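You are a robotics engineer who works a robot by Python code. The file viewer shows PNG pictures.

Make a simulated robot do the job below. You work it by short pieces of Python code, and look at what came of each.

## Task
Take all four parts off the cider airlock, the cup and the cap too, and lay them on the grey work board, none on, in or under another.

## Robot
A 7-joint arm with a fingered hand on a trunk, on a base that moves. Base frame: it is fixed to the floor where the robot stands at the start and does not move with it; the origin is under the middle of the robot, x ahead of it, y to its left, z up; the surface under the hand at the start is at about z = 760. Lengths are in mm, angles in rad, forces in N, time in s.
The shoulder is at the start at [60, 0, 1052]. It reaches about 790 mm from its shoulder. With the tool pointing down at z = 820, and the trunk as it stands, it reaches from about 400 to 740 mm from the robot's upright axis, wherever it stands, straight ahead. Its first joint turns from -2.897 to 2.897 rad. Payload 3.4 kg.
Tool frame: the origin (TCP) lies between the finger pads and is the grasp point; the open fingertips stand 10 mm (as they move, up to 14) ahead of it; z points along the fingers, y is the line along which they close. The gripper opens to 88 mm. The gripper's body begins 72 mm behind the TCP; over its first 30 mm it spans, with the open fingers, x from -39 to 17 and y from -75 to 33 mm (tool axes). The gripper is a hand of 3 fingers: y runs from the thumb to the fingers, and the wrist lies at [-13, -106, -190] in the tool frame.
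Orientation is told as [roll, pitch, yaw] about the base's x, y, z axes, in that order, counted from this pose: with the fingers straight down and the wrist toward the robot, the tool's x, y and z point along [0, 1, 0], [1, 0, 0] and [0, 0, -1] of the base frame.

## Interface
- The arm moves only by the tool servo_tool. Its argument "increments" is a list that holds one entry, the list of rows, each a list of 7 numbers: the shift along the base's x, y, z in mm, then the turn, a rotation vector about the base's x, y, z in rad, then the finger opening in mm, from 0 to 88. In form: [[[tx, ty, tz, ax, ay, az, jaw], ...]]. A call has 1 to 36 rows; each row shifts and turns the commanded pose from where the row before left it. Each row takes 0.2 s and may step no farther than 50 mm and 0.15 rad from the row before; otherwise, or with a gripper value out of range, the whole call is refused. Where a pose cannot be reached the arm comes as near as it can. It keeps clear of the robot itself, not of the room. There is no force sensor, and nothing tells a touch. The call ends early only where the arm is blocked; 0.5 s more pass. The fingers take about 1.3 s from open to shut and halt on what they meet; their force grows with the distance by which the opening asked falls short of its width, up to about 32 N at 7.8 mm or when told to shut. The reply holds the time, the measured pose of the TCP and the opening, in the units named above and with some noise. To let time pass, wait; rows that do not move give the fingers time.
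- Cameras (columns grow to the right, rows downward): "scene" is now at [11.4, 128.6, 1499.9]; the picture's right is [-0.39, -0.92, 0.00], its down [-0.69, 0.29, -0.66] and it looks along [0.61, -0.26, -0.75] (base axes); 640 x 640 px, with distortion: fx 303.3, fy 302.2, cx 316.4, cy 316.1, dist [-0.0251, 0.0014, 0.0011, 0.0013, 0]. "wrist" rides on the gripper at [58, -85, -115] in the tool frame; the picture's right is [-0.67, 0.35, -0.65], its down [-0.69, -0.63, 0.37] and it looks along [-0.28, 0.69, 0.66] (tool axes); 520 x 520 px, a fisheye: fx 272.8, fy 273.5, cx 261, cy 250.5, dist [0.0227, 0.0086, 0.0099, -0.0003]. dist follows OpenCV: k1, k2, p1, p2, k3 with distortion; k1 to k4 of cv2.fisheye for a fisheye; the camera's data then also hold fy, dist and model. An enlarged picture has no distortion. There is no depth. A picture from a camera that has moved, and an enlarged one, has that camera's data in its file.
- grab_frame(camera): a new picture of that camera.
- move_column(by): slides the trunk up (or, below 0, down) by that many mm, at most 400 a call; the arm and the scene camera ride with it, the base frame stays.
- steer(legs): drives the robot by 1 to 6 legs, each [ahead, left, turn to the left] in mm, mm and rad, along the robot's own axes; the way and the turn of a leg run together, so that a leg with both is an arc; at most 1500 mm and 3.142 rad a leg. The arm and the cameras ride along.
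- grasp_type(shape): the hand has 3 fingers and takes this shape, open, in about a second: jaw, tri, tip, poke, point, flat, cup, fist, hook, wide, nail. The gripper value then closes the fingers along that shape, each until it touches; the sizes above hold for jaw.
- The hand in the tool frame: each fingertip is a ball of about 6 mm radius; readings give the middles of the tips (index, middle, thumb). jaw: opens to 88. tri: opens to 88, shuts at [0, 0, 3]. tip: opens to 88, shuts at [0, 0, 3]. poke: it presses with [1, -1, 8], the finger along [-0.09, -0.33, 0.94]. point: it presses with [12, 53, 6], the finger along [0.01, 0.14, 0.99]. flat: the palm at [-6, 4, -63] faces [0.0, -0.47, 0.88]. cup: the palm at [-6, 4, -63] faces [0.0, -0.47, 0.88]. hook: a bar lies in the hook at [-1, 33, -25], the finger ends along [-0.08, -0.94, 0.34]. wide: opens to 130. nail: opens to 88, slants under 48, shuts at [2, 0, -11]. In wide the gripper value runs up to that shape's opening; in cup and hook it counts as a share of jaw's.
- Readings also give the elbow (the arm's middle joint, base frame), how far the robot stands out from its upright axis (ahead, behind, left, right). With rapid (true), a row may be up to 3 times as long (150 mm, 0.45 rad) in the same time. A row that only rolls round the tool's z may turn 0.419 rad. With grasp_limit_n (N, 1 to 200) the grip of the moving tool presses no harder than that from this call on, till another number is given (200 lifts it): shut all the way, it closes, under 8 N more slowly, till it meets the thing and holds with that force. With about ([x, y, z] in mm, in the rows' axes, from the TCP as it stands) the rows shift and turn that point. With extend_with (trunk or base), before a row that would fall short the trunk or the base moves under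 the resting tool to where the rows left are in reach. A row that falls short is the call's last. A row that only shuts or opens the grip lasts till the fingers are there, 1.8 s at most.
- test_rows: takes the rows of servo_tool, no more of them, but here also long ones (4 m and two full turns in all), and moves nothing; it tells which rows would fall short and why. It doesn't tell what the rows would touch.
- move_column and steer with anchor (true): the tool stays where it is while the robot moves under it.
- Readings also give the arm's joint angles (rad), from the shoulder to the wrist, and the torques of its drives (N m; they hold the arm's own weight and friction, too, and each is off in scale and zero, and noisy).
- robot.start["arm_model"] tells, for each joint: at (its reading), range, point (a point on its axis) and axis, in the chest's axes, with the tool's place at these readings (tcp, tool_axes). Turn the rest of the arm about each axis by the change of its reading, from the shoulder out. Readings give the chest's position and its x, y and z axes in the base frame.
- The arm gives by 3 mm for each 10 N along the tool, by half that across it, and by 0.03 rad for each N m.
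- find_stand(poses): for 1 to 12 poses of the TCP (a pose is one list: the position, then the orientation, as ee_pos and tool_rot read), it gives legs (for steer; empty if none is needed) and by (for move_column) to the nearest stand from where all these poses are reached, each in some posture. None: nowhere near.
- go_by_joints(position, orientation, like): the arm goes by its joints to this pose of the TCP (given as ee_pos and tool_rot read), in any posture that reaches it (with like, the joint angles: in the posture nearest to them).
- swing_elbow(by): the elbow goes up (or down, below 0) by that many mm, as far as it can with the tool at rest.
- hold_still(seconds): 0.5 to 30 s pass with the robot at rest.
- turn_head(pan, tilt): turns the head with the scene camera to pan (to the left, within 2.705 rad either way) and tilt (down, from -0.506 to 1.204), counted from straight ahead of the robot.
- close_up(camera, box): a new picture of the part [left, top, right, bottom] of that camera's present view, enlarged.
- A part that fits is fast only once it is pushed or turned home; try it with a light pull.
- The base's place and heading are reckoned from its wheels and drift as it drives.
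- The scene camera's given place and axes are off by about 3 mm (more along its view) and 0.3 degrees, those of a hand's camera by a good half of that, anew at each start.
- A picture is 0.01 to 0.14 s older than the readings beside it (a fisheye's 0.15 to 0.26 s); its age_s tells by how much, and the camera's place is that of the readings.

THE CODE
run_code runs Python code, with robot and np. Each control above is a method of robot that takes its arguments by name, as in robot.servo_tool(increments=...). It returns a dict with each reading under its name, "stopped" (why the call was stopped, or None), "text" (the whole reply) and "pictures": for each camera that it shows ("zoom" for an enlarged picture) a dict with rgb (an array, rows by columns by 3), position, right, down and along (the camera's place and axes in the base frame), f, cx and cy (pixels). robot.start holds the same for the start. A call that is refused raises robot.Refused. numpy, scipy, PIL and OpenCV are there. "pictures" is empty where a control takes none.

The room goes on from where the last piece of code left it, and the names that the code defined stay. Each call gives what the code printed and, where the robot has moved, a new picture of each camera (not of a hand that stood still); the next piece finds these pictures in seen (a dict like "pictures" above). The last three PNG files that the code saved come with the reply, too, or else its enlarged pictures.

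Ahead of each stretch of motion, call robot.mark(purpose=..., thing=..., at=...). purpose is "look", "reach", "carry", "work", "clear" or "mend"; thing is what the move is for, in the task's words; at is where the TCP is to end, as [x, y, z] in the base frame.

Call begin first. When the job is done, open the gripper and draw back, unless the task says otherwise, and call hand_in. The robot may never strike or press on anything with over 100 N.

Request:
begin()

```text
The code runs in /workdir/runs/start0.
time: 0.0
ee_pos: [401.0, 21.7, 1348.4]
tool_rot: [-0.001, -0.001, -0.001]
opening: 87.3
shape: jaw
fingertips: [[4.8, 48.5, 1.9], [-8.8, 51.1, 2.6], [0.5, -50.7, 0.8]]
joint angles: [0.461, -0.065, 0.442, 0.939, 0.035, 1.614, 0.002]
joint torques: [0.03, -4.6, -0.48, -2.87, 0.04, -0.38, 0.05]
elbow: [80.6, 9.3, 1312.5]
trunk travel left (down, up): [-525.0, 65.0]
robot x, y, heading: [-4.2, 1.4, 0.002]
stands out: [466.0, 266.0, 272.0, 275.0]
chest position: [-0.3, -0.2, 1051.7]
chest axes: [[1.0, 0.0, 0.0006], [0.0, 1.0, -0.0006], [-0.0006, 0.0006, 1.0]]
head pan, tilt: [-0.396, 0.846]
at 0 s; pictures: scene, wrist
```

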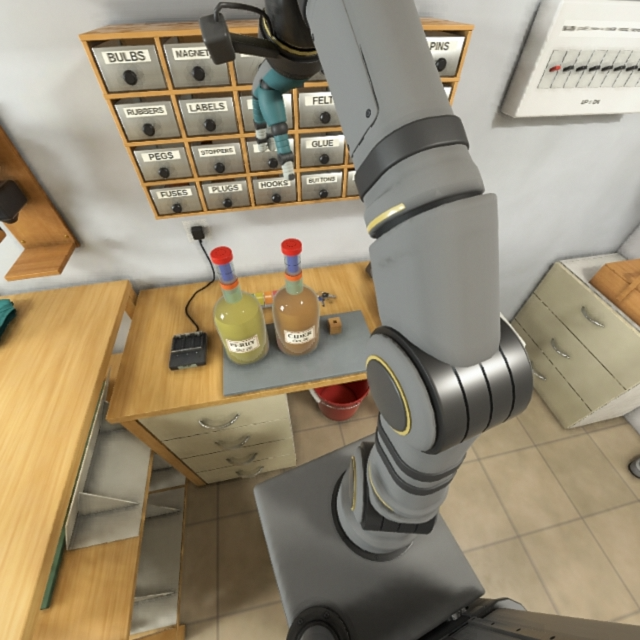

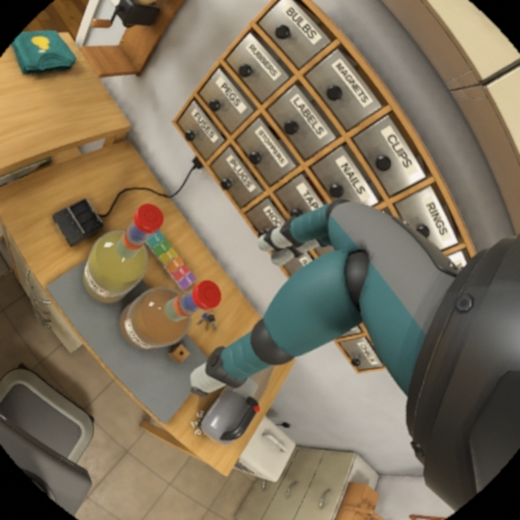

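```python
from PIL import Image
print(robot.start.keys())
print(robot.start['arm_model'])
for k,v in robot.start['pictures'].items():
    print(k,{a:b for a,b in v.items() if a!='rgb'})
r=robot.close_up(camera='scene',box=[190,220,390,420])
z1=r['pictures']['zoom']
print({a:b for a,b in z1.items() if a!='rgb'})
r=robot.close_up(camera='scene',box=[255,230,335,310])
z2=r['pictures']['zoom']
r=robot.close_up(camera='wrist',box=[110,250,240,380])
z3=r['pictures']['zoom']
print(r['text'])
```

```text
dict_keys(['stopped', 'text', 'time', 'ee_pos', 'tool_rot', 'opening', 'shape', 'fingertips', 'joint angles', 'joint torques', 'elbow', 'trunk travel left (down, up)', 'robot x, y, heading', 'stands out', 'chest position', 'chest axes', 'head pan, tilt', 'pictures', 'arm_model'])
{'at': [0.46112, -0.06528, 0.4407, 0.93934, 0.0356, 1.61478, 0.00227], 'range': [[-2.86234, 2.86234], [-1.46608, 2.05949], [-2.56563, 2.56563], [0.03491, 2.56563], [-2.86234, 2.86234], [-2.00713, 2.00713], [-3.00197, 3.00197]], 'point': [[60.5, -0.5, -153.2], [60.6, -0.6, 0.3], [56.1, 1.6, 78.3], [79.7, 6.1, 262.2], [134.6, 7.4, 351.8], [297.6, 7.6, 486.2], [339.7, 7.7, 430.3]], 'axis': [[-0.0006, 0.0006, -1.0], [0.4449, 0.8956, 0.0003], [-0.0578, 0.0284, 0.9979], [0.0211, 0.9994, -0.0273], [0.7715, 0.001, 0.6362], [-0.0016, 1.0, 0.0003], [0.6017, 0.0012, -0.7987]], 'slides': [False, False, False, False, False, False, False], 'tcp': [403.5, 20.6, 296.4], 'tool_axes': [[0.0003, 1.0, 0.0017], [1.0, -0.0003, -0.0002], [-0.0002, 0.0017, -1.0]]}
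scene {'position': array([  11.4,  128.6, 1499.9]), 'right': array([-3.860e-01, -9.225e-01,  3.000e-04]), 'down': array([-0.6906,  0.2887, -0.6631]), 'along': array([ 0.6117, -0.2561, -0.7485]), 'f': 303.3, 'cx': 316.4, 'cy': 316.1, 'fy': 302.2, 'dist': array([-0.0251,  0.0014,  0.0011,  0.0013,  0.    ]), 'model': 'radial', 'age_s': 0.033}
wrist {'position': array([ 316.7,   79.7, 1463.6]), 'right': array([ 0.3479, -0.6705,  0.6552]), 'down': array([-0.6297, -0.6849, -0.3666]), 'along': array([ 0.6946, -0.2851, -0.6605]), 'f': 272.8, 'cx': 261.0, 'cy': 250.5, 'fy': 273.5, 'dist': array([ 0.0227,  0.0086,  0.0099, -0.0003]), 'model': 'fisheye', 'age_s': 0.23}
{'position': array([  11.4,  128.6, 1499.9]), 'right': array([-3.860e-01, -9.225e-01,  3.000e-04]), 'down': array([-0.6906,  0.2887, -0.6631]), 'along': array([ 0.6117, -0.2561, -0.7485]), 'f': 959.3, 'cx': 404.9, 'cy': 308.0, 'age_s': 0.033}
3.25 times; it has an f, cx and cy of its own
at 0 s; pictures: 002_zoom.png, 003_zoom.png, 004_zoom.png
```

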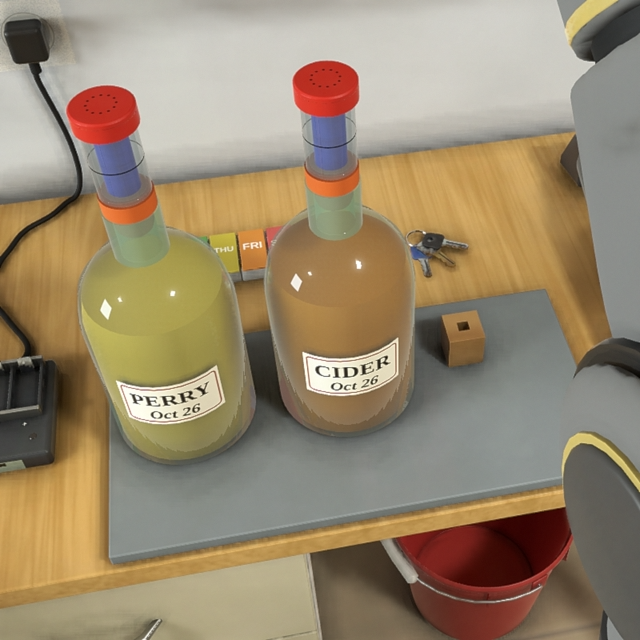

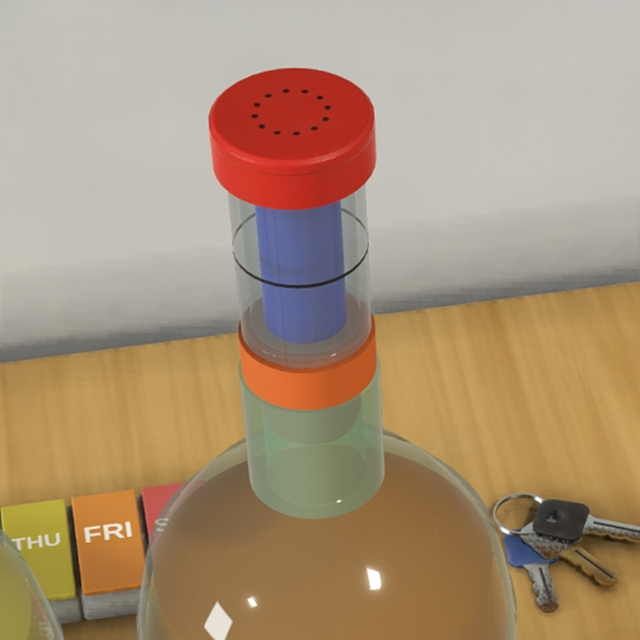

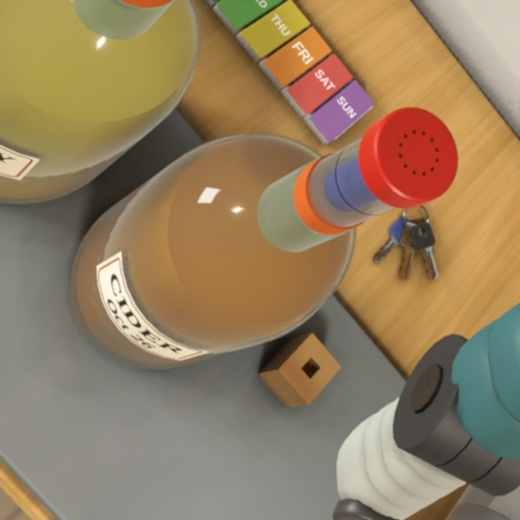

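```python
def zoom(cam,box):
    r=robot.close_up(camera=cam,box=box); return r['pictures']['zoom']
def ray(p,u,v):
    d=p['along']+p['right']*(u-p['cx'])/p['f']+p['down']*(v-p['cy'])/p.get('fy',p['f'])
    return p['position'],d/np.linalg.norm(d)
def onz(p,u,v,z):
    o,d=ray(p,u,v); return o+d*(z-o[2])/d[2]
def tri(*rs):
    A=np.zeros((3,3));b=np.zeros(3)
    for o,d in rs:
        M=np.eye(3)-np.outer(d,d);A+=M;b+=M@o
    x=np.linalg.solve(A,b)
    return x,[float(np.linalg.norm(np.cross(x-o,d))) for o,d in rs]
def proj(p,X):
    X=np.asarray(X,float)-p['position']
    z=X@p['along']
    return np.stack([p['cx']+p['f']*(X@p['right'])/z,p['cy']+p.get('fy',p['f'])*(X@p['down'])/z],-1)
print('cap top',tri(ray(z2,292,112),ray(z3,419,152)))
print('block hole',tri(ray(z1,463,326),ray(z3,311,368)))
z4=zoom('wrist',[160,270,230,340])
z5=zoom('scene',[200,235,260,305])
z6=zoom('scene',[310,300,360,350])
for z in (z3,z4,z5,z6): print({a:b for a,b in z.items() if a!='rgb'})
```

```text
cap top (array([ 529.73723324,  -29.77404034, 1122.00653818]), [1.2223138990772933, 1.2223138990772984])
block hole (array([ 528.04968974, -146.06281349,  816.54779829]), [0.6001685421114703, 0.6001685421115386])
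{'position': array([ 316.7,   79.7, 1463.6]), 'right': array([ 0.3479, -0.6705,  0.6552]), 'down': array([-0.6297, -0.6849, -0.3666]), 'along': array([ 0.6946, -0.2851, -0.6605]), 'f': 887.3, 'cx': 588.3, 'cy': 9.0, 'age_s': 0.23}
{'position': array([ 316.7,   79.7, 1463.6]), 'right': array([ 0.3479, -0.6705,  0.6552]), 'down': array([-0.6297, -0.6849, -0.3666]), 'along': array([ 0.6946, -0.2851, -0.6605]), 'f': 1814.7, 'cx': 726.9, 'cy': -126.5, 'age_s': 0.23}
{'position': array([  11.4,  128.6, 1499.9]), 'right': array([-3.860e-01, -9.225e-01,  3.000e-04]), 'down': array([-0.6906,  0.2887, -0.6631]), 'along': array([ 0.6117, -0.2561, -0.7485]), 'f': 2739.6, 'cx': 1104.9, 'cy': 740.8, 'age_s': 0.033}
{'position': array([  11.4,  128.6, 1499.9]), 'right': array([-3.860e-01, -9.225e-01,  3.000e-04]), 'down': array([-0.6906,  0.2887, -0.6631]), 'along': array([ 0.6117, -0.2561, -0.7485]), 'f': 3870.2, 'cx': 82.6, 'cy': 205.9, 'age_s': 0.033}
at 0 s; pictures: 005_zoom.png, 006_zoom.png, 007_zoom.png
```

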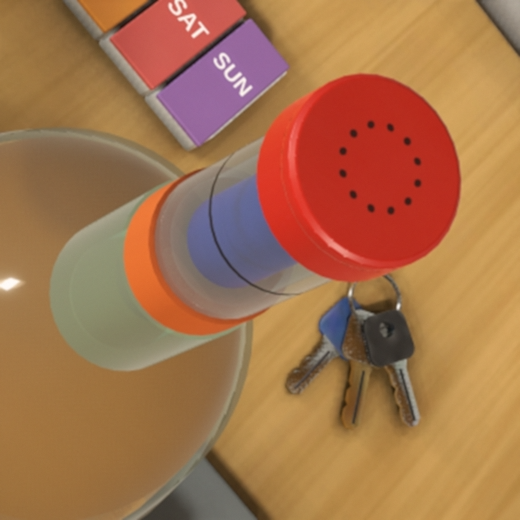

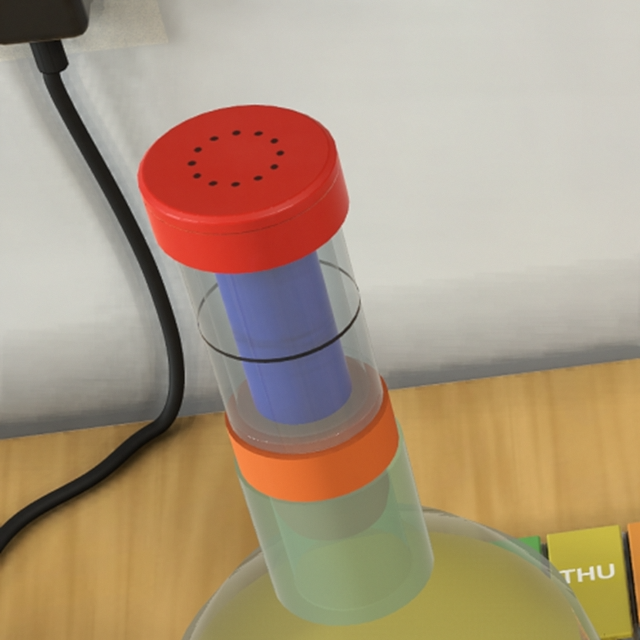

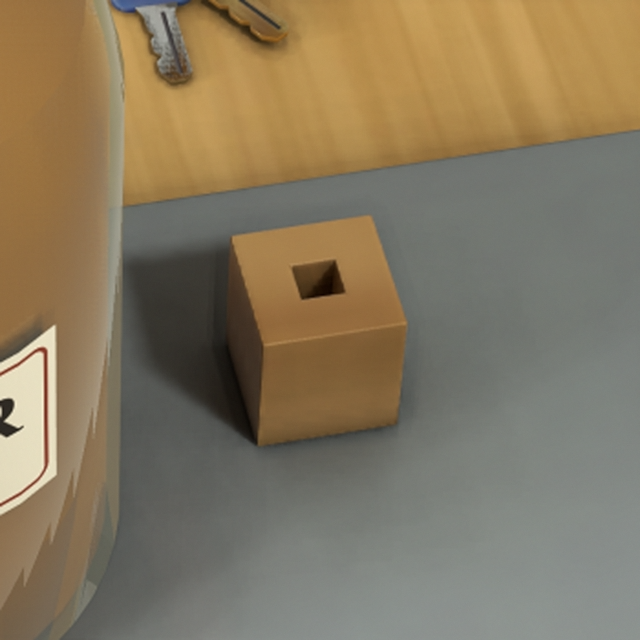

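```python
import cv2
# block corners
print('block top corners')
for uv in [(232,236),(372,216),(406,323),(264,345)]: print(onz(z6,*uv,816.5).round(1))
o,d=ray(z6,258,444); P=onz(z6,264,345,816.5); t=((P-o)[:2]@d[:2])/(d[:2]@d[:2]); print('block bottom',o+t*d)
o,d=ray(z6,397,425); P=onz(z6,406,323,816.5); t=((P-o)[:2]@d[:2])/(d[:2]@d[:2]); print('block bottom',o+t*d)
z7=zoom('wrist',[30,240,230,440])
z8=zoom('scene',[200,290,400,490])
print({a:b for a,b in z7.items() if a!='rgb'})
def circ(c,r,z,n=90):
    a=np.linspace(0,2*np.pi,n); return np.stack([c[0]+r*np.cos(a),c[1]+r*np.sin(a),np.full(n,z)],1)
def overlay(p,curves,name,scale=1):
    im=np.ascontiguousarray(p['rgb']).copy()
    if scale!=1: im=cv2.resize(im,None,fx=scale,fy=scale,interpolation=cv2.INTER_CUBIC)
    for C in curves:
        uv=(proj(p,C)+0.5)*scale-0.5
        cv2.polylines(im,[(uv*16).astype(np.int32)],False,(0,255,255),1,cv2.LINE_AA,4)
    Image.fromarray(im).save(name)
ax=np.array([529.7,-29.8])
def front(p,u,v,r,ax=ax):
    o,d=ray(p,u,v)
    a=d[:2]@d[:2]; b=2*(o[:2]-ax)@d[:2]; c=(o[:2]-ax)@(o[:2]-ax)-r*r
    t=(-b-np.sqrt(max(b*b-4*a*c,0)))/(2*a); return o+t*d
def rad(p,u,v,ax=ax):
    o,d=ray(p,u,v); n=np.array([-d[1],d[0]]);n/=np.linalg.norm(n); t=((ax-o[:2])@d[:2])/(d[:2]@d[:2]); return round(float(n@(o[:2]-ax)),1),round(float((o+t*d)[2]),1)
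for nm,pts in dict(cap=[(209,125),(375,118)],body=[(232,245),(368,240)],cup=[(259,250),(343,250)],bung=[(239,335),(375,325)],neck=[(246,440),(383,440)]).items():
    print(nm,[rad(z2,*q) for q in pts])
```

```text
block top corners
[ 547.7 -133.9  816.5]
[ 540.7 -166.8  816.5]
[ 508.1 -159.9  816.5]
[ 514.7 -127.1  816.5]
block bottom [ 514.75436773 -126.98864813  779.80926436]
block bottom [ 507.95553525 -160.11175011  778.78662392]
{'position': array([ 316.7,   79.7, 1463.6]), 'right': array([ 0.3479, -0.6705,  0.6552]), 'down': array([-0.6297, -0.6849, -0.3666]), 'along': array([ 0.6946, -0.2851, -0.6605]), 'f': 426.8, 'cx': 568.5, 'cy': 37.7, 'age_s': 0.23}
cap [(21.1, 1120.4), (-23.1, 1119.7)]
body [(18.2, 1080.2), (-19.7, 1079.1)]
cup [(10.9, 1077.6), (-12.6, 1075.8)]
bung [(18.8, 1047.8), (-20.6, 1048.4)]
neck [(19.9, 1007.0), (-21.4, 1003.4)]
at 0 s; pictures: 008_zoom.png, 009_zoom.png
```

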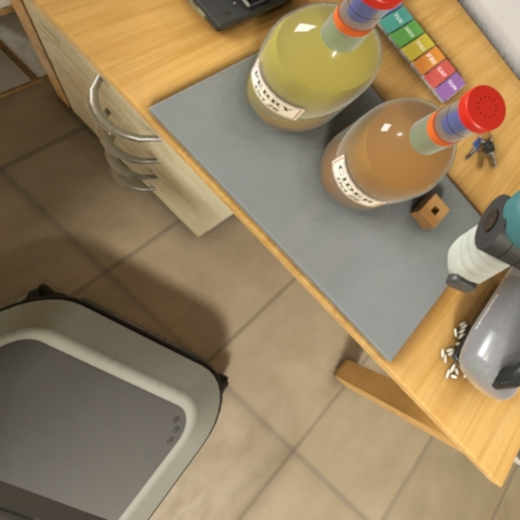

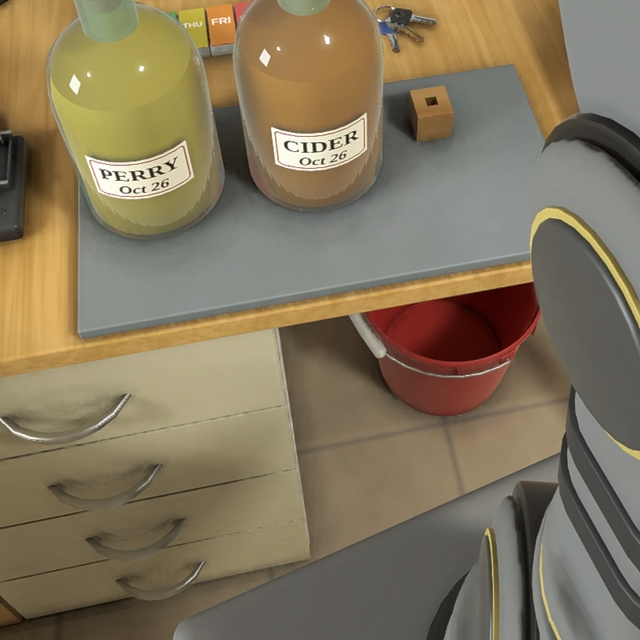

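```python
za=zoom('scene',[212,375,242,405]); zb=zoom('wrist',[36,272,66,302])
for z in (za,zb): print({a:b for a,b in z.items() if a!='rgb'})
print(tri(ray(z8,79,333),ray(z7,151,107)))
zc=zoom('wrist',[160,335,200,375])
print({a:b for a,b in zc.items() if a!='rgb'})
```

```text
{'position': array([  11.4,  128.6, 1499.9]), 'right': array([-3.860e-01, -9.225e-01,  3.000e-04]), 'down': array([-0.6906,  0.2887, -0.6631]), 'along': array([ 0.6117, -0.2561, -0.7485]), 'f': 4520.3, 'cx': 1658.8, 'cy': -789.9, 'age_s': 0.033}
{'position': array([ 316.7,   79.7, 1463.6]), 'right': array([ 0.3479, -0.6705,  0.6552]), 'down': array([-0.6297, -0.6849, -0.3666]), 'along': array([ 0.6946, -0.2851, -0.6605]), 'f': 1939.9, 'cx': 2114.7, 'cy': -66.1, 'age_s': 0.23}
(array([443.9539195 , 210.18407511, 775.536897  ]), [0.7542788896501504, 0.7542788896501379])
{'position': array([ 316.7,   79.7, 1463.6]), 'right': array([ 0.3479, -0.6705,  0.6552]), 'down': array([-0.6297, -0.6849, -0.3666]), 'along': array([ 0.6946, -0.2851, -0.6605]), 'f': 1939.9, 'cx': 889.6, 'cy': -548.9, 'age_s': 0.23}
at 0 s; pictures: 010_zoom.png, 011_zoom.png, 012_zoom.png
```

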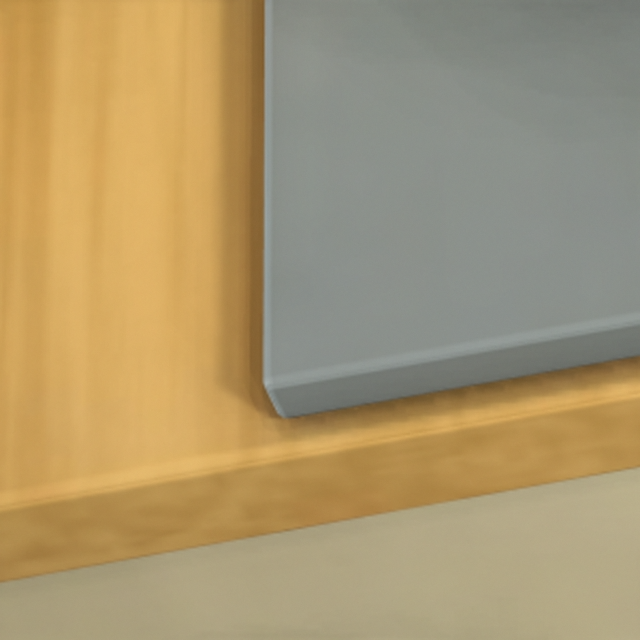

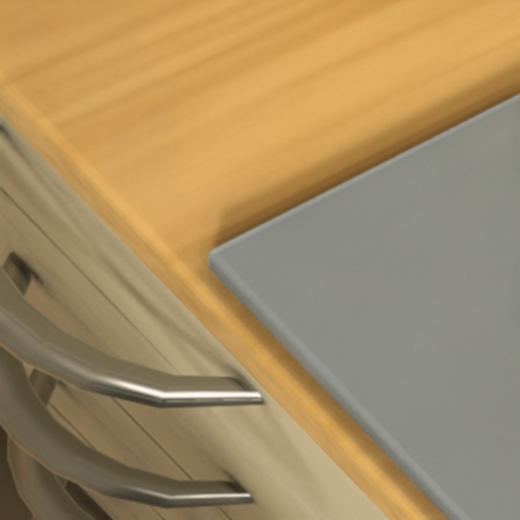

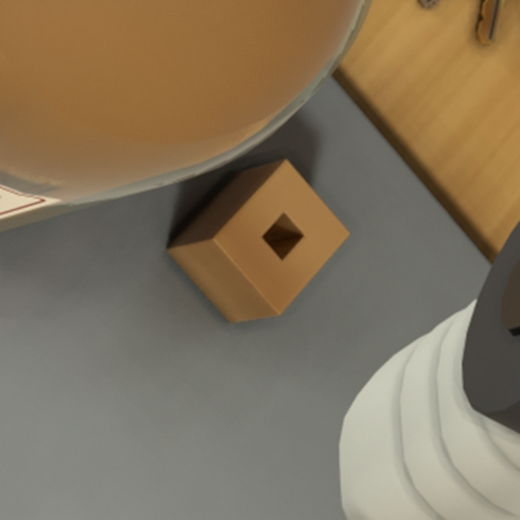

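```python
P,e=tri(ray(za,267,383),ray(zb,212,256)); print('board corner',P,e)
o,d=ray(za,285,418); t=((P-o)[:2]@d[:2])/(d[:2]@d[:2]); print('under',o+t*d)
for a,b in [((232,236),(286,159)),((372,216),(350,234)),((406,323),(278,316)),((264,345),(214,238)),((258,444),(167,250)),((397,425),(230,322))]:
    print(tri(ray(z6,*a),ray(zc,*b)))
ZB=775
print('far right',onz(z8,513,65,ZB),'near right',onz(z7,391,359,ZB),'near left',onz(z7,151,107,ZB))
print('cap', tri(ray(z2,292,112),ray(z4,380.5,167.5)))
print('perry cap',onz(z5,236,158.5,1122))
ax=np.array([529.7,-30.5])
print('cap lower',front(z2,295,209,22),'cap upper',front(z2,295,166,22))
print('line',front(z2,302,286,19),'bung top',front(z2,308,369,19.7),'bung low',front(z2,312,409,19.7),'neck low',front(z2,318,518,20.6))
print('cup low',front(z2,305,343,11.7))
print('bung bottom',front(z2,315,445,15))
for nm,pts in dict(cap=[(360,73),(395,272)],body=[(218,164),(290,297)]).items():
    print(nm,[rad(z4,*q) for q in pts])
print([rad(z1,*q) for q in [(264,290),(415,280)]])
```

```text
board corner [440.86445324 208.79060952 782.8293537 ] [0.0864492033406701, 0.08644920334076273]
under [440.90072104 208.59588641 769.60713985]
(array([ 548.00280995, -133.061356  ,  816.0179733 ]), [0.9538812179647439, 0.9538812179647544])
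(array([ 541.66734742, -166.60033295,  815.11256664]), [0.7840456061731618, 0.7840456061731116])
(array([ 507.46069913, -158.82304192,  817.23693744]), [0.7202727662640043, 0.7202727662639915])
(array([ 515.30754681, -126.73702062,  815.61538243]), [0.6514403031023591, 0.6514403031024996])
(array([ 514.67678544, -126.42527367,  779.88449773]), [0.5117190892561511, 0.5117190892561713])
(array([ 509.00852717, -159.94475338,  777.1663927 ]), [0.7652667733755644, 0.7652667733754898])
far right [ 571.31698784 -261.64821783  775.        ] near right [ 359.9125516  -217.53297349  775.        ] near left [444.22265635 211.0407671  775.        ]
cap (array([ 529.14350294,  -29.69414278, 1122.44972189]), [1.1206020332647089, 1.1206020332647446])
perry cap [ 559.23906836  113.12710553 1122.        ]
cap lower [ 508.6552336   -23.38768318 1107.32525386] cap upper [ 508.42780115  -24.18808803 1121.04765509]
line [ 511.4272034   -24.59376293 1079.00793361] bung top [ 510.76947601  -24.34791219 1049.73152881] bung low [ 510.68956791  -24.63342745 1034.58211921] neck low [509.99847885 -23.78252008 991.66367922]
cup low [ 518.50505272  -26.39953601 1052.57407123]
bung bottom [ 515.16050032  -26.11178238 1016.21007638]
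cap [(21.5, 1131.7), (-21.7, 1111.8)]
body [(19.2, 1062.6), (-17.6, 1066.5)]
[(61.5, 927.9), (-62.3, 926.9)]
at 0 s; pictures: none, as the robot has not moved
```

```python
from scipy.spatial.transform import Rotation as Rot
R0=np.array([[0,1,0],[1,0,0],[0,0,-1.]]).T
def Rof(rpy): return Rot.from_euler('xyz',rpy).as_matrix()@R0
def rpyof(R): return Rot.from_matrix(R@R0.T).as_euler('xyz')
zd=zoom('wrist',[170,350,300,480])
for uv in [(130,330),(280,150),(350,230),(220,370)]: print(onz(zd,*uv,800).round())
ze=zoom('scene',[140,130,380,370])
for tgt in [(420,-77,790),(445,61,790),(540,-215,790),(400,-180,790),(470,-200,790)]:
    d=np.array(tgt)-np.array([401,21.7,1348.4])
    print(tgt,robot.test_rows(increments=[[[128,-50,-200,0,0,0,60],[d[0]-128,d[1]+50,0,0,0,0,60],[0,0,d[2]+200,0,0,0,60]]])['text'])
```

```text
[ 344. -290.  800.]
[ 516. -358.  800.]
[ 495. -474.  800.]
[ 351. -385.  800.]
(420, -77, 790) every row is in reach
fingertips at the last pose, as now bent (base frame): [[471.0, -72.0, 788.0], [472.0, -86.0, 787.0], [372.0, -77.0, 789.0]]
(445, 61, 790) every row is in reach
fingertips at the last pose, as now bent (base frame): [[496.0, 66.0, 788.0], [497.0, 52.0, 787.0], [397.0, 61.0, 789.0]]
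(540, -215, 790) every row is in reach
fingertips at the last pose, as now bent (base frame): [[591.0, -210.0, 788.0], [592.0, -224.0, 787.0], [492.0, -215.0, 789.0]]
(400, -180, 790) every row is in reach
fingertips at the last pose, as now bent (base frame): [[451.0, -175.0, 788.0], [452.0, -189.0, 787.0], [352.0, -180.0, 789.0]]
(470, -200, 790) every row is in reach
fingertips at the last pose, as now bent (base frame): [[521.0, -195.0, 788.0], [522.0, -209.0, 787.0], [422.0, -200.0, 789.0]]
at 0 s; pictures: scene, wrist, 013_zoom.png, 014_zoom.png
```

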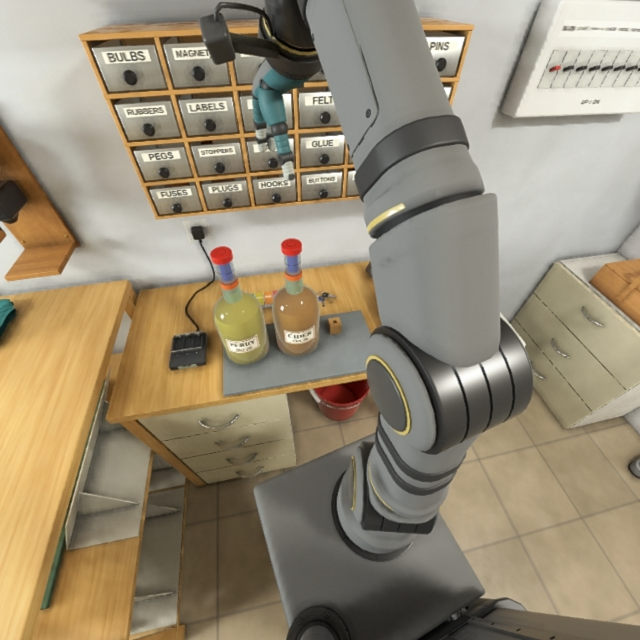

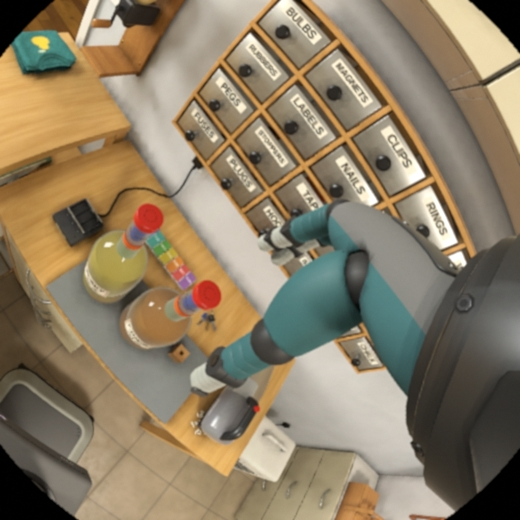

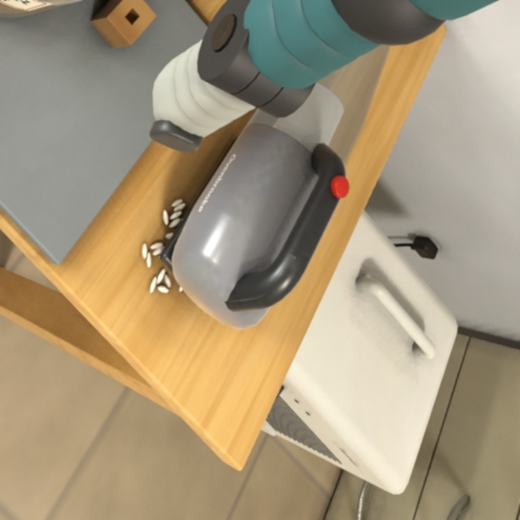

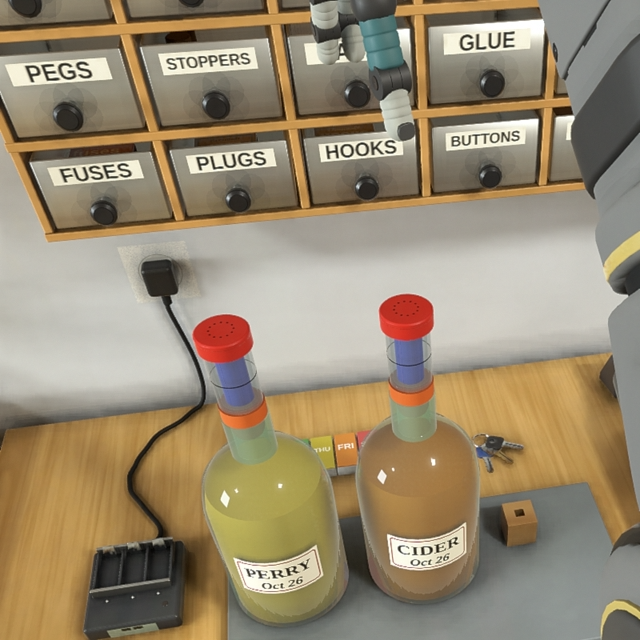

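```python
def ray(p,u,v):
    fy=p.get('fy',p['f'])
    if 'dist' in p:
        K=np.array([[p['f'],0,p['cx']],[0,fy,p['cy']],[0,0,1.]])
        pt=np.array([[[u,v]]],float)
        if p.get('model')=='fisheye': x,y=cv2.fisheye.undistortPoints(pt,K,np.array(p['dist'],float))[0,0]
        else: x,y=cv2.undistortPoints(pt,K,np.array(p['dist'],float))[0,0]
    else: x,y=(u-p['cx'])/p['f'],(v-p['cy'])/fy
    d=p['along']+p['right']*x+p['down']*y
    return p['position'],d/np.linalg.norm(d)
def proj(p,X):
    X=np.atleast_2d(np.asarray(X,float))-p['position']
    C=np.stack([X@p['right'],X@p['down'],X@p['along']],-1)
    fy=p.get('fy',p['f'])
    K=np.array([[p['f'],0,p['cx']],[0,fy,p['cy']],[0,0,1.]])
    if 'dist' in p:
        if p.get('model')=='fisheye': return cv2.fisheye.projectPoints(C[None],np.zeros(3),np.zeros(3),K,np.array(p['dist'],float))[0][0]
        return cv2.projectPoints(C,np.zeros(3),np.zeros(3),K,np.array(p['dist'],float))[0][:,0]
    return np.stack([p['cx']+p['f']*C[:,0]/C[:,2],p['cy']+fy*C[:,1]/C[:,2]],-1)
S0=robot.start['pictures']['scene'];W0=robot.start['pictures']['wrist']
print('fuses knob',tri(ray(S0,177,208),ray(W0,189,135)))
print('plugs knob',tri(ray(S0,227,204),ray(W0,226,184)))
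print('bulbs knob',tri(ray(S0,130,76),ray(W0,283,31)))

class St: pass
st=St(); st.p=np.array([401.0,21.7,1348.4]); st.R=Rof([0,0,0]); st.g=88.
def show(r):
    print('t',r['time'],'pos',r['ee_pos'],'rot',r['tool_rot'],'open',r['opening'],'stopped',r['stopped'])
    print('  cmd',st.p.round(1),rpyof(st.R).round(3),st.g,'tips',r['fingertips'])
    print('  q',r['joint angles'],'tau',r['joint torques'],'elbow',r['elbow'],'chest',r['chest position'])
def plan(wps,v=40.,w=0.12,blend=25.,ease=True,start=None):
    """wps: list of (pos,R or None,g or None). Smooth rounded path, eased at the ends."""
    p0,Ra,g0=start if start else (st.p,st.R,st.g)
    P=[np.array(p0,float)];Rs=[Ra];G=[g0]
    for p,R,g in wps:
        P.append(np.array(p,float) if p is not None else P[-1]);Rs.append(R if R is not None else Rs[-1]);G.append(g if g is not None else G[-1])
    L=[max(np.linalg.norm(P[i+1]-P[i]),Rot.from_matrix(Rs[i+1]@Rs[i].T).magnitude()*v/w,1e-3) for i in range(len(P)-1)]
    S=np.r_[0,np.cumsum(L)]
    from scipy.spatial.transform import Slerp
    sl=Slerp(S,Rot.from_matrix(np.array(Rs)));PA=np.array(P)
    def lin(s): return np.array([np.interp(s,S,PA[:,k]) for k in range(3)])
    def pos(s):
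        for i in range(1,len(P)-1):
            b=min(blend,L[i-1]/2,L[i]/2)
            if abs(s-S[i])<b:
                t=(s-S[i]+b)/(2*b); return (1-t)**2*lin(S[i]-b)+2*t*(1-t)*P[i]+t*t*lin(S[i]+b)
        return lin(s)
    n=max(1,int(np.ceil(S[-1]/v)))
    wts=np.ones(n)
    if ease and n>=2: wts=np.r_[0.4,np.ones(max(n-1,1)),0.6,0.25]
    while (wts/wts.sum()*S[-1]).max()>v*1.02: wts=np.r_[wts[:1],1,wts[1:]]
    ss=np.minimum(np.cumsum(wts)/wts.sum()*S[-1],S[-1])
    rows=[];pp,RR=P[0],Rs[0]
    for s in ss:
        p=pos(s);R=sl(s).as_matrix()
        rows.append([*(p-pp),*Rot.from_matrix(R@RR.T).as_rotvec(),float(np.interp(s,S,G))]);pp,RR=p,R
    return [[float(x) for x in r] for r in rows],(P[-1],Rs[-1],G[-1])
def run(rows,end,**kw):
    global last
    r=robot.servo_tool(increments=[rows],**kw)
    st.p,st.R,st.g=np.array(end[0]),end[1],end[2]
    last=r; show(r); return r
def go(wps,v=40.,w=0.12,blend=25.,ease=True,**kw):
    rows,end=plan(wps,v,w,blend,ease); return run(rows,end,**kw)
def grip(g,**kw): return run([[0,0,0,0,0,0,float(g)]],(st.p,st.R,float(g)),**kw)
rows,end=plan([((529,-28,1165),Rof([0,0,-0.1]),66)])
print(np.round(rows,2)); print(robot.test_rows(increments=[rows])['text'])
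```

```text
fuses knob (array([ 708.66008061,  175.92250487, 1160.46047521]), [1.9202755773433713, 1.9202755773432498])
plugs knob (array([ 705.08406882,   66.11826684, 1147.4255566 ]), [0.8484893328780326, 0.8484893328780311])
bulbs knob (array([ 695.32930331,  173.04645238, 1401.03645729]), [0.07764841135585807, 0.0776484113556794])
[[ 8.190e+00 -3.180e+00 -1.174e+01  0.000e+00  0.000e+00 -1.000e-02
   8.659e+01]
 [ 2.048e+01 -7.950e+00 -2.934e+01  0.000e+00  0.000e+00 -2.000e-02
   8.307e+01]
 [ 2.048e+01 -7.950e+00 -2.934e+01  0.000e+00  0.000e+00 -2.000e-02
   7.955e+01]
 [ 2.048e+01 -7.950e+00 -2.934e+01  0.000e+00  0.000e+00 -2.000e-02
   7.603e+01]
 [ 2.048e+01 -7.950e+00 -2.934e+01  0.000e+00  0.000e+00 -2.000e-02
   7.251e+01]
 [ 2.048e+01 -7.950e+00 -2.934e+01  0.000e+00  0.000e+00 -2.000e-02
   6.899e+01]
 [ 1.229e+01 -4.770e+00 -1.761e+01  0.000e+00  0.000e+00 -1.000e-02
   6.688e+01]
 [ 5.120e+00 -1.990e+00 -7.340e+00  0.000e+00  0.000e+00 -0.000e+00
   6.600e+01]]
every row is in reach
fingertips at the last pose, as now bent (base frame): [[580.0, -29.0, 1163.0], [580.0, -43.0, 1162.0], [481.0, -24.0, 1164.0]]
at 0 s; pictures: scene, wrist
```

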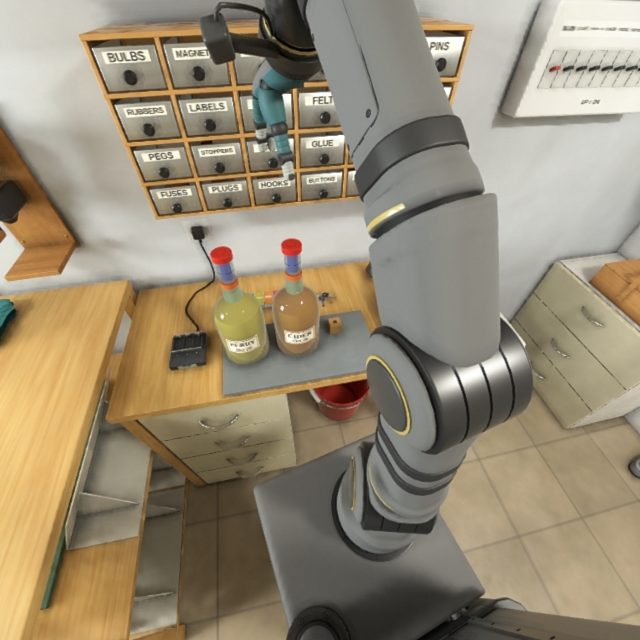

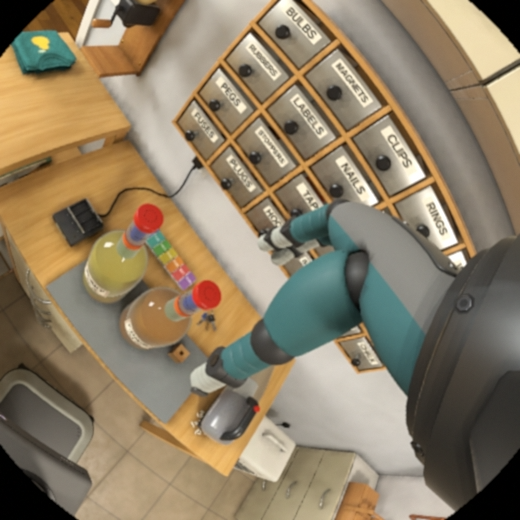

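```python
robot.mark(purpose='reach',thing='cap of the cider airlock',at=[529,-28,1118])
r=run(rows,end)
def zoomat(cam,X,half):
    p=robot.grab_frame(camera=cam)['pictures'][cam]
    u,v=proj(p,X)[0]; n=p['rgb'].shape[0]
    u=min(max(u,half),n-half);v=min(max(v,half),n-half)
    return zoom(cam,[int(u-half),int(v-half),int(u-half)+2*half,int(v-half)+2*half])
w1=zoomat('wrist',[529,-30,1095],70)
s1=zoomat('scene',[529,-30,1130],45)
for z in (w1,s1): print({a:b for a,b in z.items() if a!='rgb'})
```

```text
t 2.2 pos [530.6, -26.5, 1163.1] rot [0.005, 0.002, -0.098] open 67.8 stopped None
  cmd [ 529.  -28. 1165.] [ 0.   0.  -0.1] 66 tips [[4.2, 39.9, 4.4], [-8.6, 37.2, 3.4], [-0.3, -34.5, 3.5]]
  q [0.452, 0.094, 0.398, 1.443, -0.063, 0.965, 0.051] tau [0.19, -9.16, -0.12, -3.77, 0.09, -0.45, 0.05] elbow [118.2, -12.3, 1308.9] chest [-0.1, -0.3, 1051.7]
{'position': array([ 452.1,   37.7, 1281. ]), 'right': array([ 0.2795, -0.7042,  0.6527]), 'down': array([-0.693 , -0.6184, -0.3705]), 'along': array([ 0.6646, -0.3488, -0.6608]), 'f': 839.0, 'cx': 515.3, 'cy': -17.3, 'age_s': 0.221}
{'position': array([  11.7,  128.4, 1499.9]), 'right': array([-3.859e-01, -9.225e-01,  3.000e-04]), 'down': array([-0.6907,  0.2888, -0.663 ]), 'along': array([ 0.6115, -0.2561, -0.7487]), 'f': 2128.2, 'cx': 507.0, 'cy': 852.1, 'age_s': 0.024}
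at 2 s; pictures: scene, wrist, 025_zoom.png, 027_zoom.png
```

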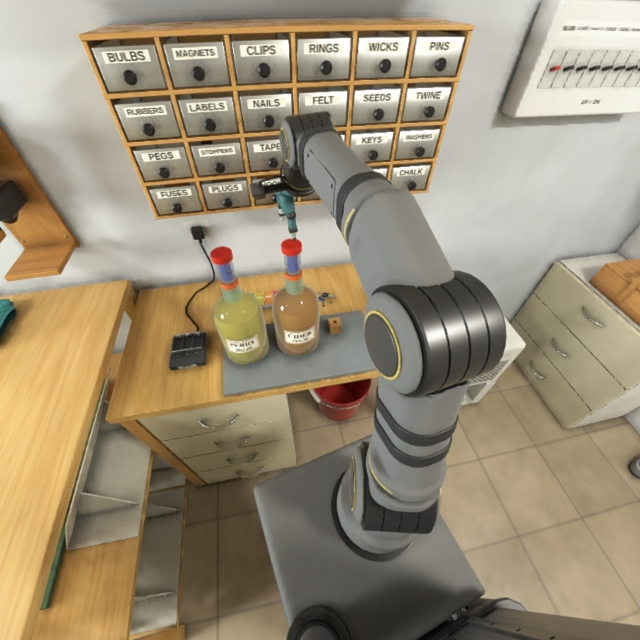

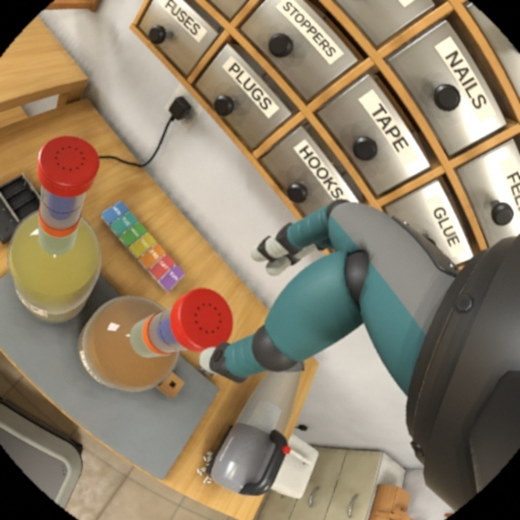

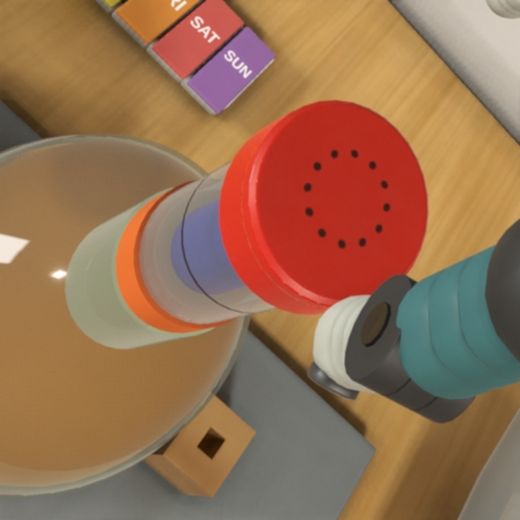

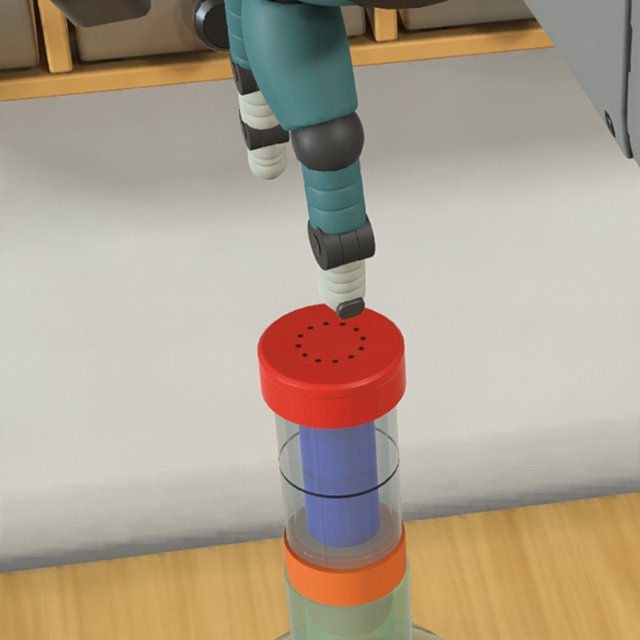

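```python
def dots(p,c,rad_):
    im=p['rgb'].astype(float)
    H,W=im.shape[:2]; yy,xx=np.mgrid[:H,:W]
    m=((xx-c[0])**2+(yy-c[1])**2<rad_**2)&(im[...,0]<125)&(im[...,1]<60)
    n,lab,stt,cen=cv2.connectedComponentsWithStats(m.astype(np.uint8))
    return cen[1:][stt[1:,4]>=3]
D={}
for nm,p,c,r_ in [('w1',w1,(347,198),55),('z4',z4,(380,167),52),('z2',z2,(292,112),45),('s1',s1,(331,342),40)]:
    cen=dots(p,c,r_); 
    pts=np.array([onz(p,*q,1122) for q in cen])
    m=pts.mean(0); D[nm]=(p['position'],(m-p['position'])/np.linalg.norm(m-p['position']))
    print(nm,len(cen),m.round(2),np.linalg.norm(pts-m,axis=1).mean().round(3))
print(tri(D['w1'],D['s1'])); print(tri(D['w1'],D['z4'])); print(tri(*D.values()))
print('block hole',tri(ray(w1,211,443),ray(z6,319,279)),tri(ray(w1,211,443),ray(zc,283,236)))
print('far right corner',tri(ray(w1,375,448),ray(z8,513,65)))
print([rad(w1,*q) for q in [(320,101),(340,306)]])
print(robot.hold_still.__doc__)
```

```text
w1 12 [ 529.57  -28.09 1122.  ] 9.755
z4 12 [ 529.51  -28.58 1122.  ] 9.857
z2 12 [ 530.29  -30.82 1122.  ] 9.84
s1 13 [ 531.17  -31.77 1122.  ] 10.245
(array([ 529.61897119,  -29.71309183, 1122.50195685]), [1.6945651976331098, 1.6945651976329519])
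(array([ 530.77496319,  -29.15379686, 1119.76756812]), [0.15723657592760465, 0.15723657592760767])
(array([ 529.39135105,  -29.57567465, 1122.57888991]), [1.6065951413295894, 1.1231126193087102, 0.9557656480437178, 1.7908829392987113])
block hole (array([ 529.88929283, -147.20312538,  813.42117838]), [1.045641088238988, 1.0456410882390432]) (array([ 530.74901684, -148.2353863 ,  808.06614102]), [0.04891283212331545, 0.04891283212323708])
far right corner (array([ 574.41622497, -263.33341848,  770.61519598]), [0.5974542340215983, 0.5974542340215414])
[(22.4, 1128.9), (-20.2, 1110.4)]
None
at 2 s; pictures: none, as the robot has not moved
```

```python
r=go([(st.p+[-0.2,-0.5,-45.5],None,60)],v=22)
r=grip(0,grasp_limit_n=16)
w2=zoomat('wrist',[530,-29,1105],80)
s2=zoomat('scene',[530,-29,1100],45)
```

```text
t 3.9 pos [530.4, -27.5, 1119.8] rot [0.005, 0.0, -0.098] open 61.8 stopped None
  cmd [ 528.8  -28.5 1119.5] [ 0.   0.  -0.1] 60 tips [[4.5, 37.4, 4.3], [-9.0, 35.8, 2.2], [-0.1, -36.6, 3.0]]
  q [0.456, 0.077, 0.387, 1.609, -0.051, 0.815, 0.045] tau [0.08, -8.85, -0.01, -4.05, 0.04, -0.33, 0.02] elbow [111.5, -9.8, 1310.3] chest [-0.1, -0.3, 1051.7]
t 5.3 pos [530.6, -27.6, 1119.5] rot [0.005, 0.002, -0.098] open 39.6 stopped None
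  cmd [ 528.8  -28.5 1119.5] [ 0.   0.  -0.1] 0.0 tips [[4.8, 26.1, 3.6], [-9.1, 25.2, 3.8], [0.3, -26.2, 2.4]]
  q [0.456, 0.079, 0.387, 1.609, -0.052, 0.815, 0.045] tau [0.12, -9.43, 0.04, -3.91, 0.18, -0.36, 0.0] elbow [111.5, -9.8, 1310.3] chest [0.1, -0.3, 1051.7]
at 5 s; pictures: scene, wrist, 032_zoom.png, 034_zoom.png
```

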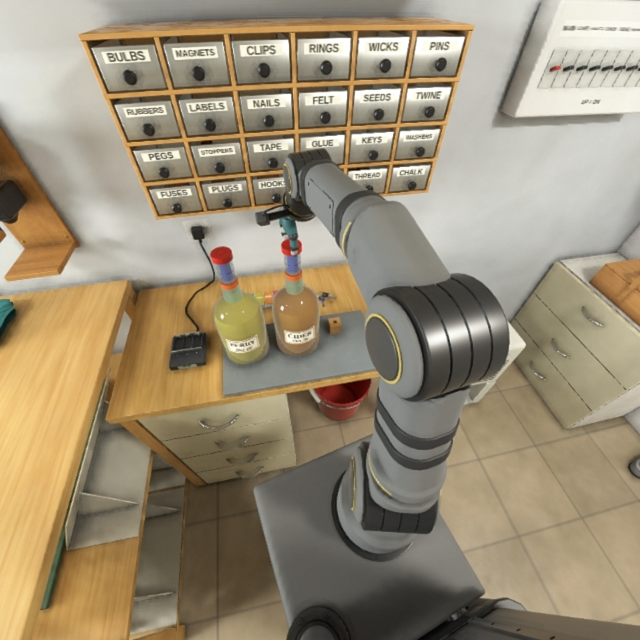

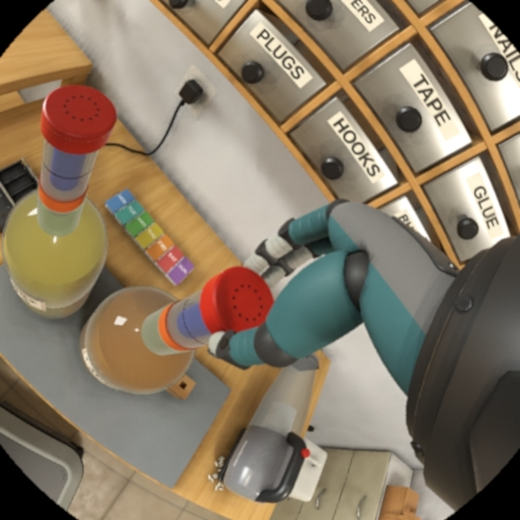

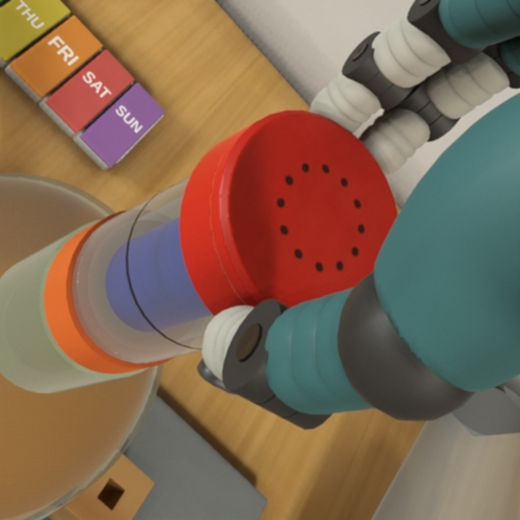

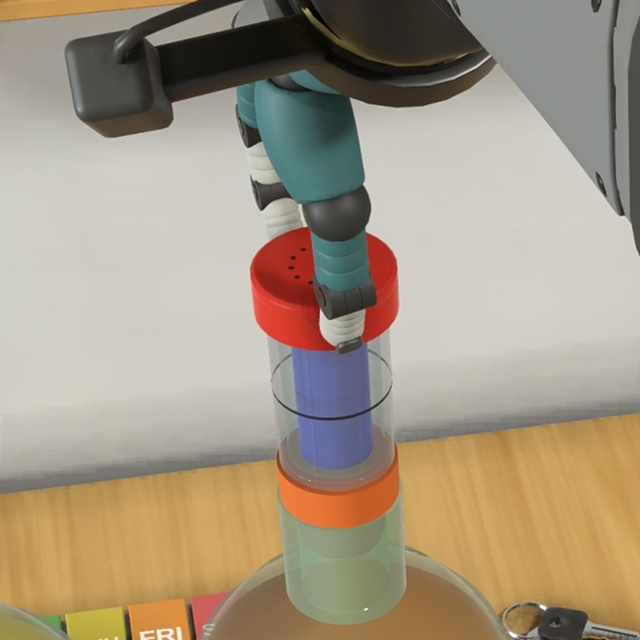

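```python
robot.mark(purpose='work',thing='cap of the cider airlock',at=[530,-28,1150])
r=go([(st.p+[0,0,30],None,0)],v=5)
w3=zoomat('wrist',[530,-29,1115],80)
s3=zoomat('scene',[530,-29,1100],45)
```

```text
t 7.3 pos [529.2, -29.6, 1149.9] rot [0.005, 0.002, -0.098] open 37.2 stopped None
  cmd [ 528.8  -28.5 1149.5] [ 0.   0.  -0.1] 0 tips [[5.7, 25.8, 3.1], [-9.8, 25.5, 2.6], [0.2, -24.1, 2.9]]
  q [0.449, 0.084, 0.386, 1.506, -0.052, 0.913, 0.042] tau [0.02, -8.33, 0.03, -4.23, 0.04, -0.32, 0.02] elbow [116.5, -13.3, 1307.9] chest [-0.0, -0.3, 1051.7]
at 7 s; pictures: scene, wrist, 038_zoom.png, 040_zoom.png
```

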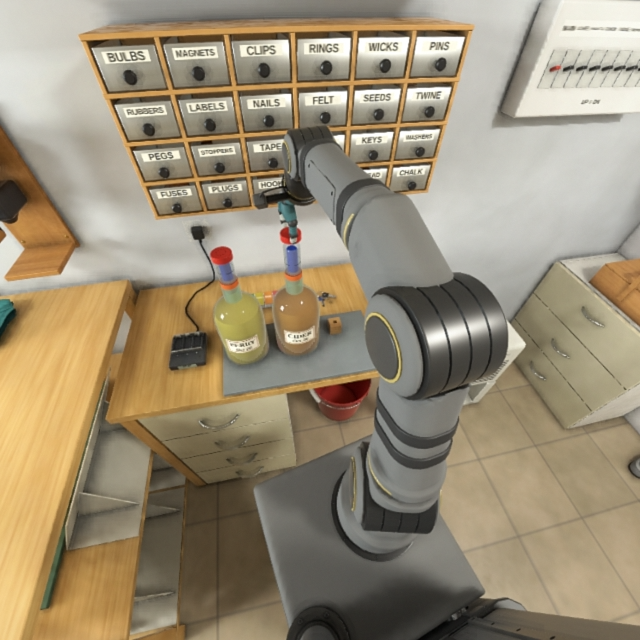

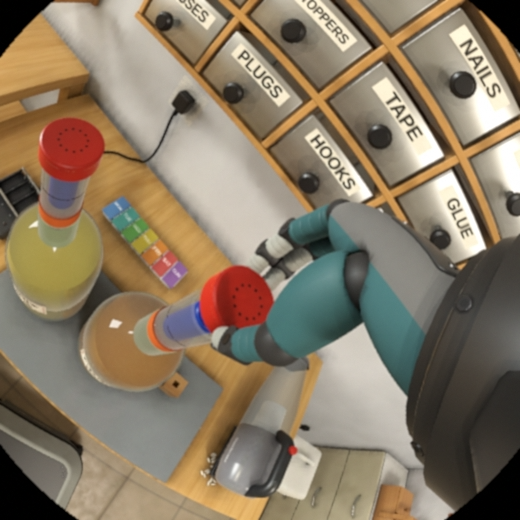

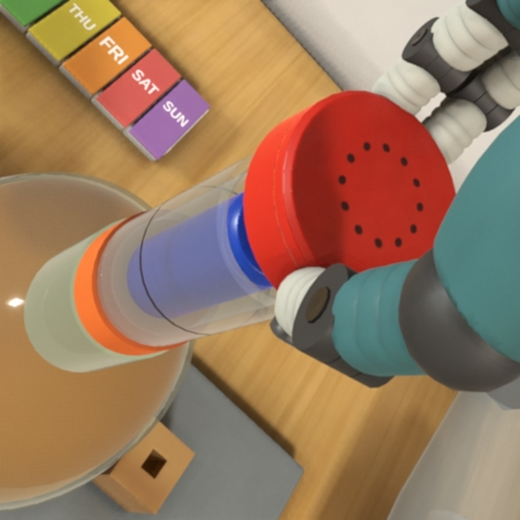

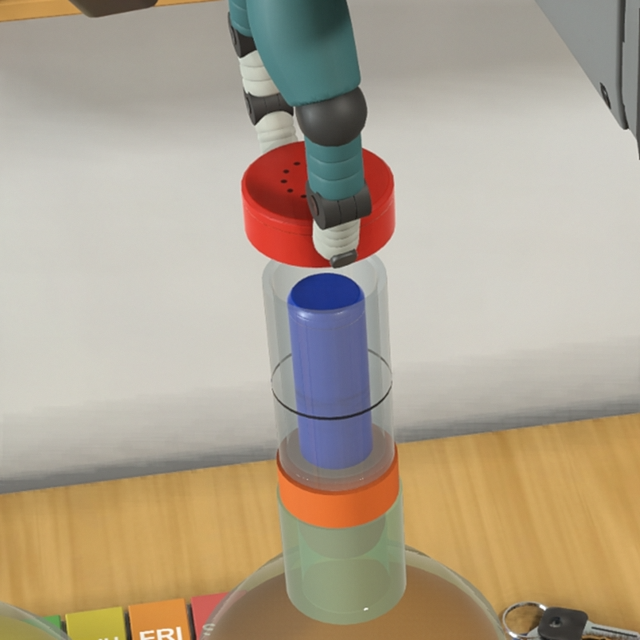

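```python
s3b=zoomat('scene',[530,-29,1110],20)
print({a:b for a,b in s3b.items() if a!='rgb'})
axs=np.array([529.9,-30.7])
overlay(s3b,[circ(axs,19,1119),circ(axs,11.5,1112),circ(axs,19,1079)],'ov1.png')
Image.fromarray(s3b['rgb']).save('raw1.png')
```

```text
{'position': array([  11.8,  128.4, 1499.9]), 'right': array([-3.860e-01, -9.225e-01,  3.000e-04]), 'down': array([-0.6908,  0.2888, -0.6629]), 'along': array([ 0.6115, -0.2561, -0.7487]), 'f': 4520.3, 'cx': 715.4, 'cy': 1342.0, 'age_s': 0.041}
at 7 s; pictures: ov1.png, raw1.png
```

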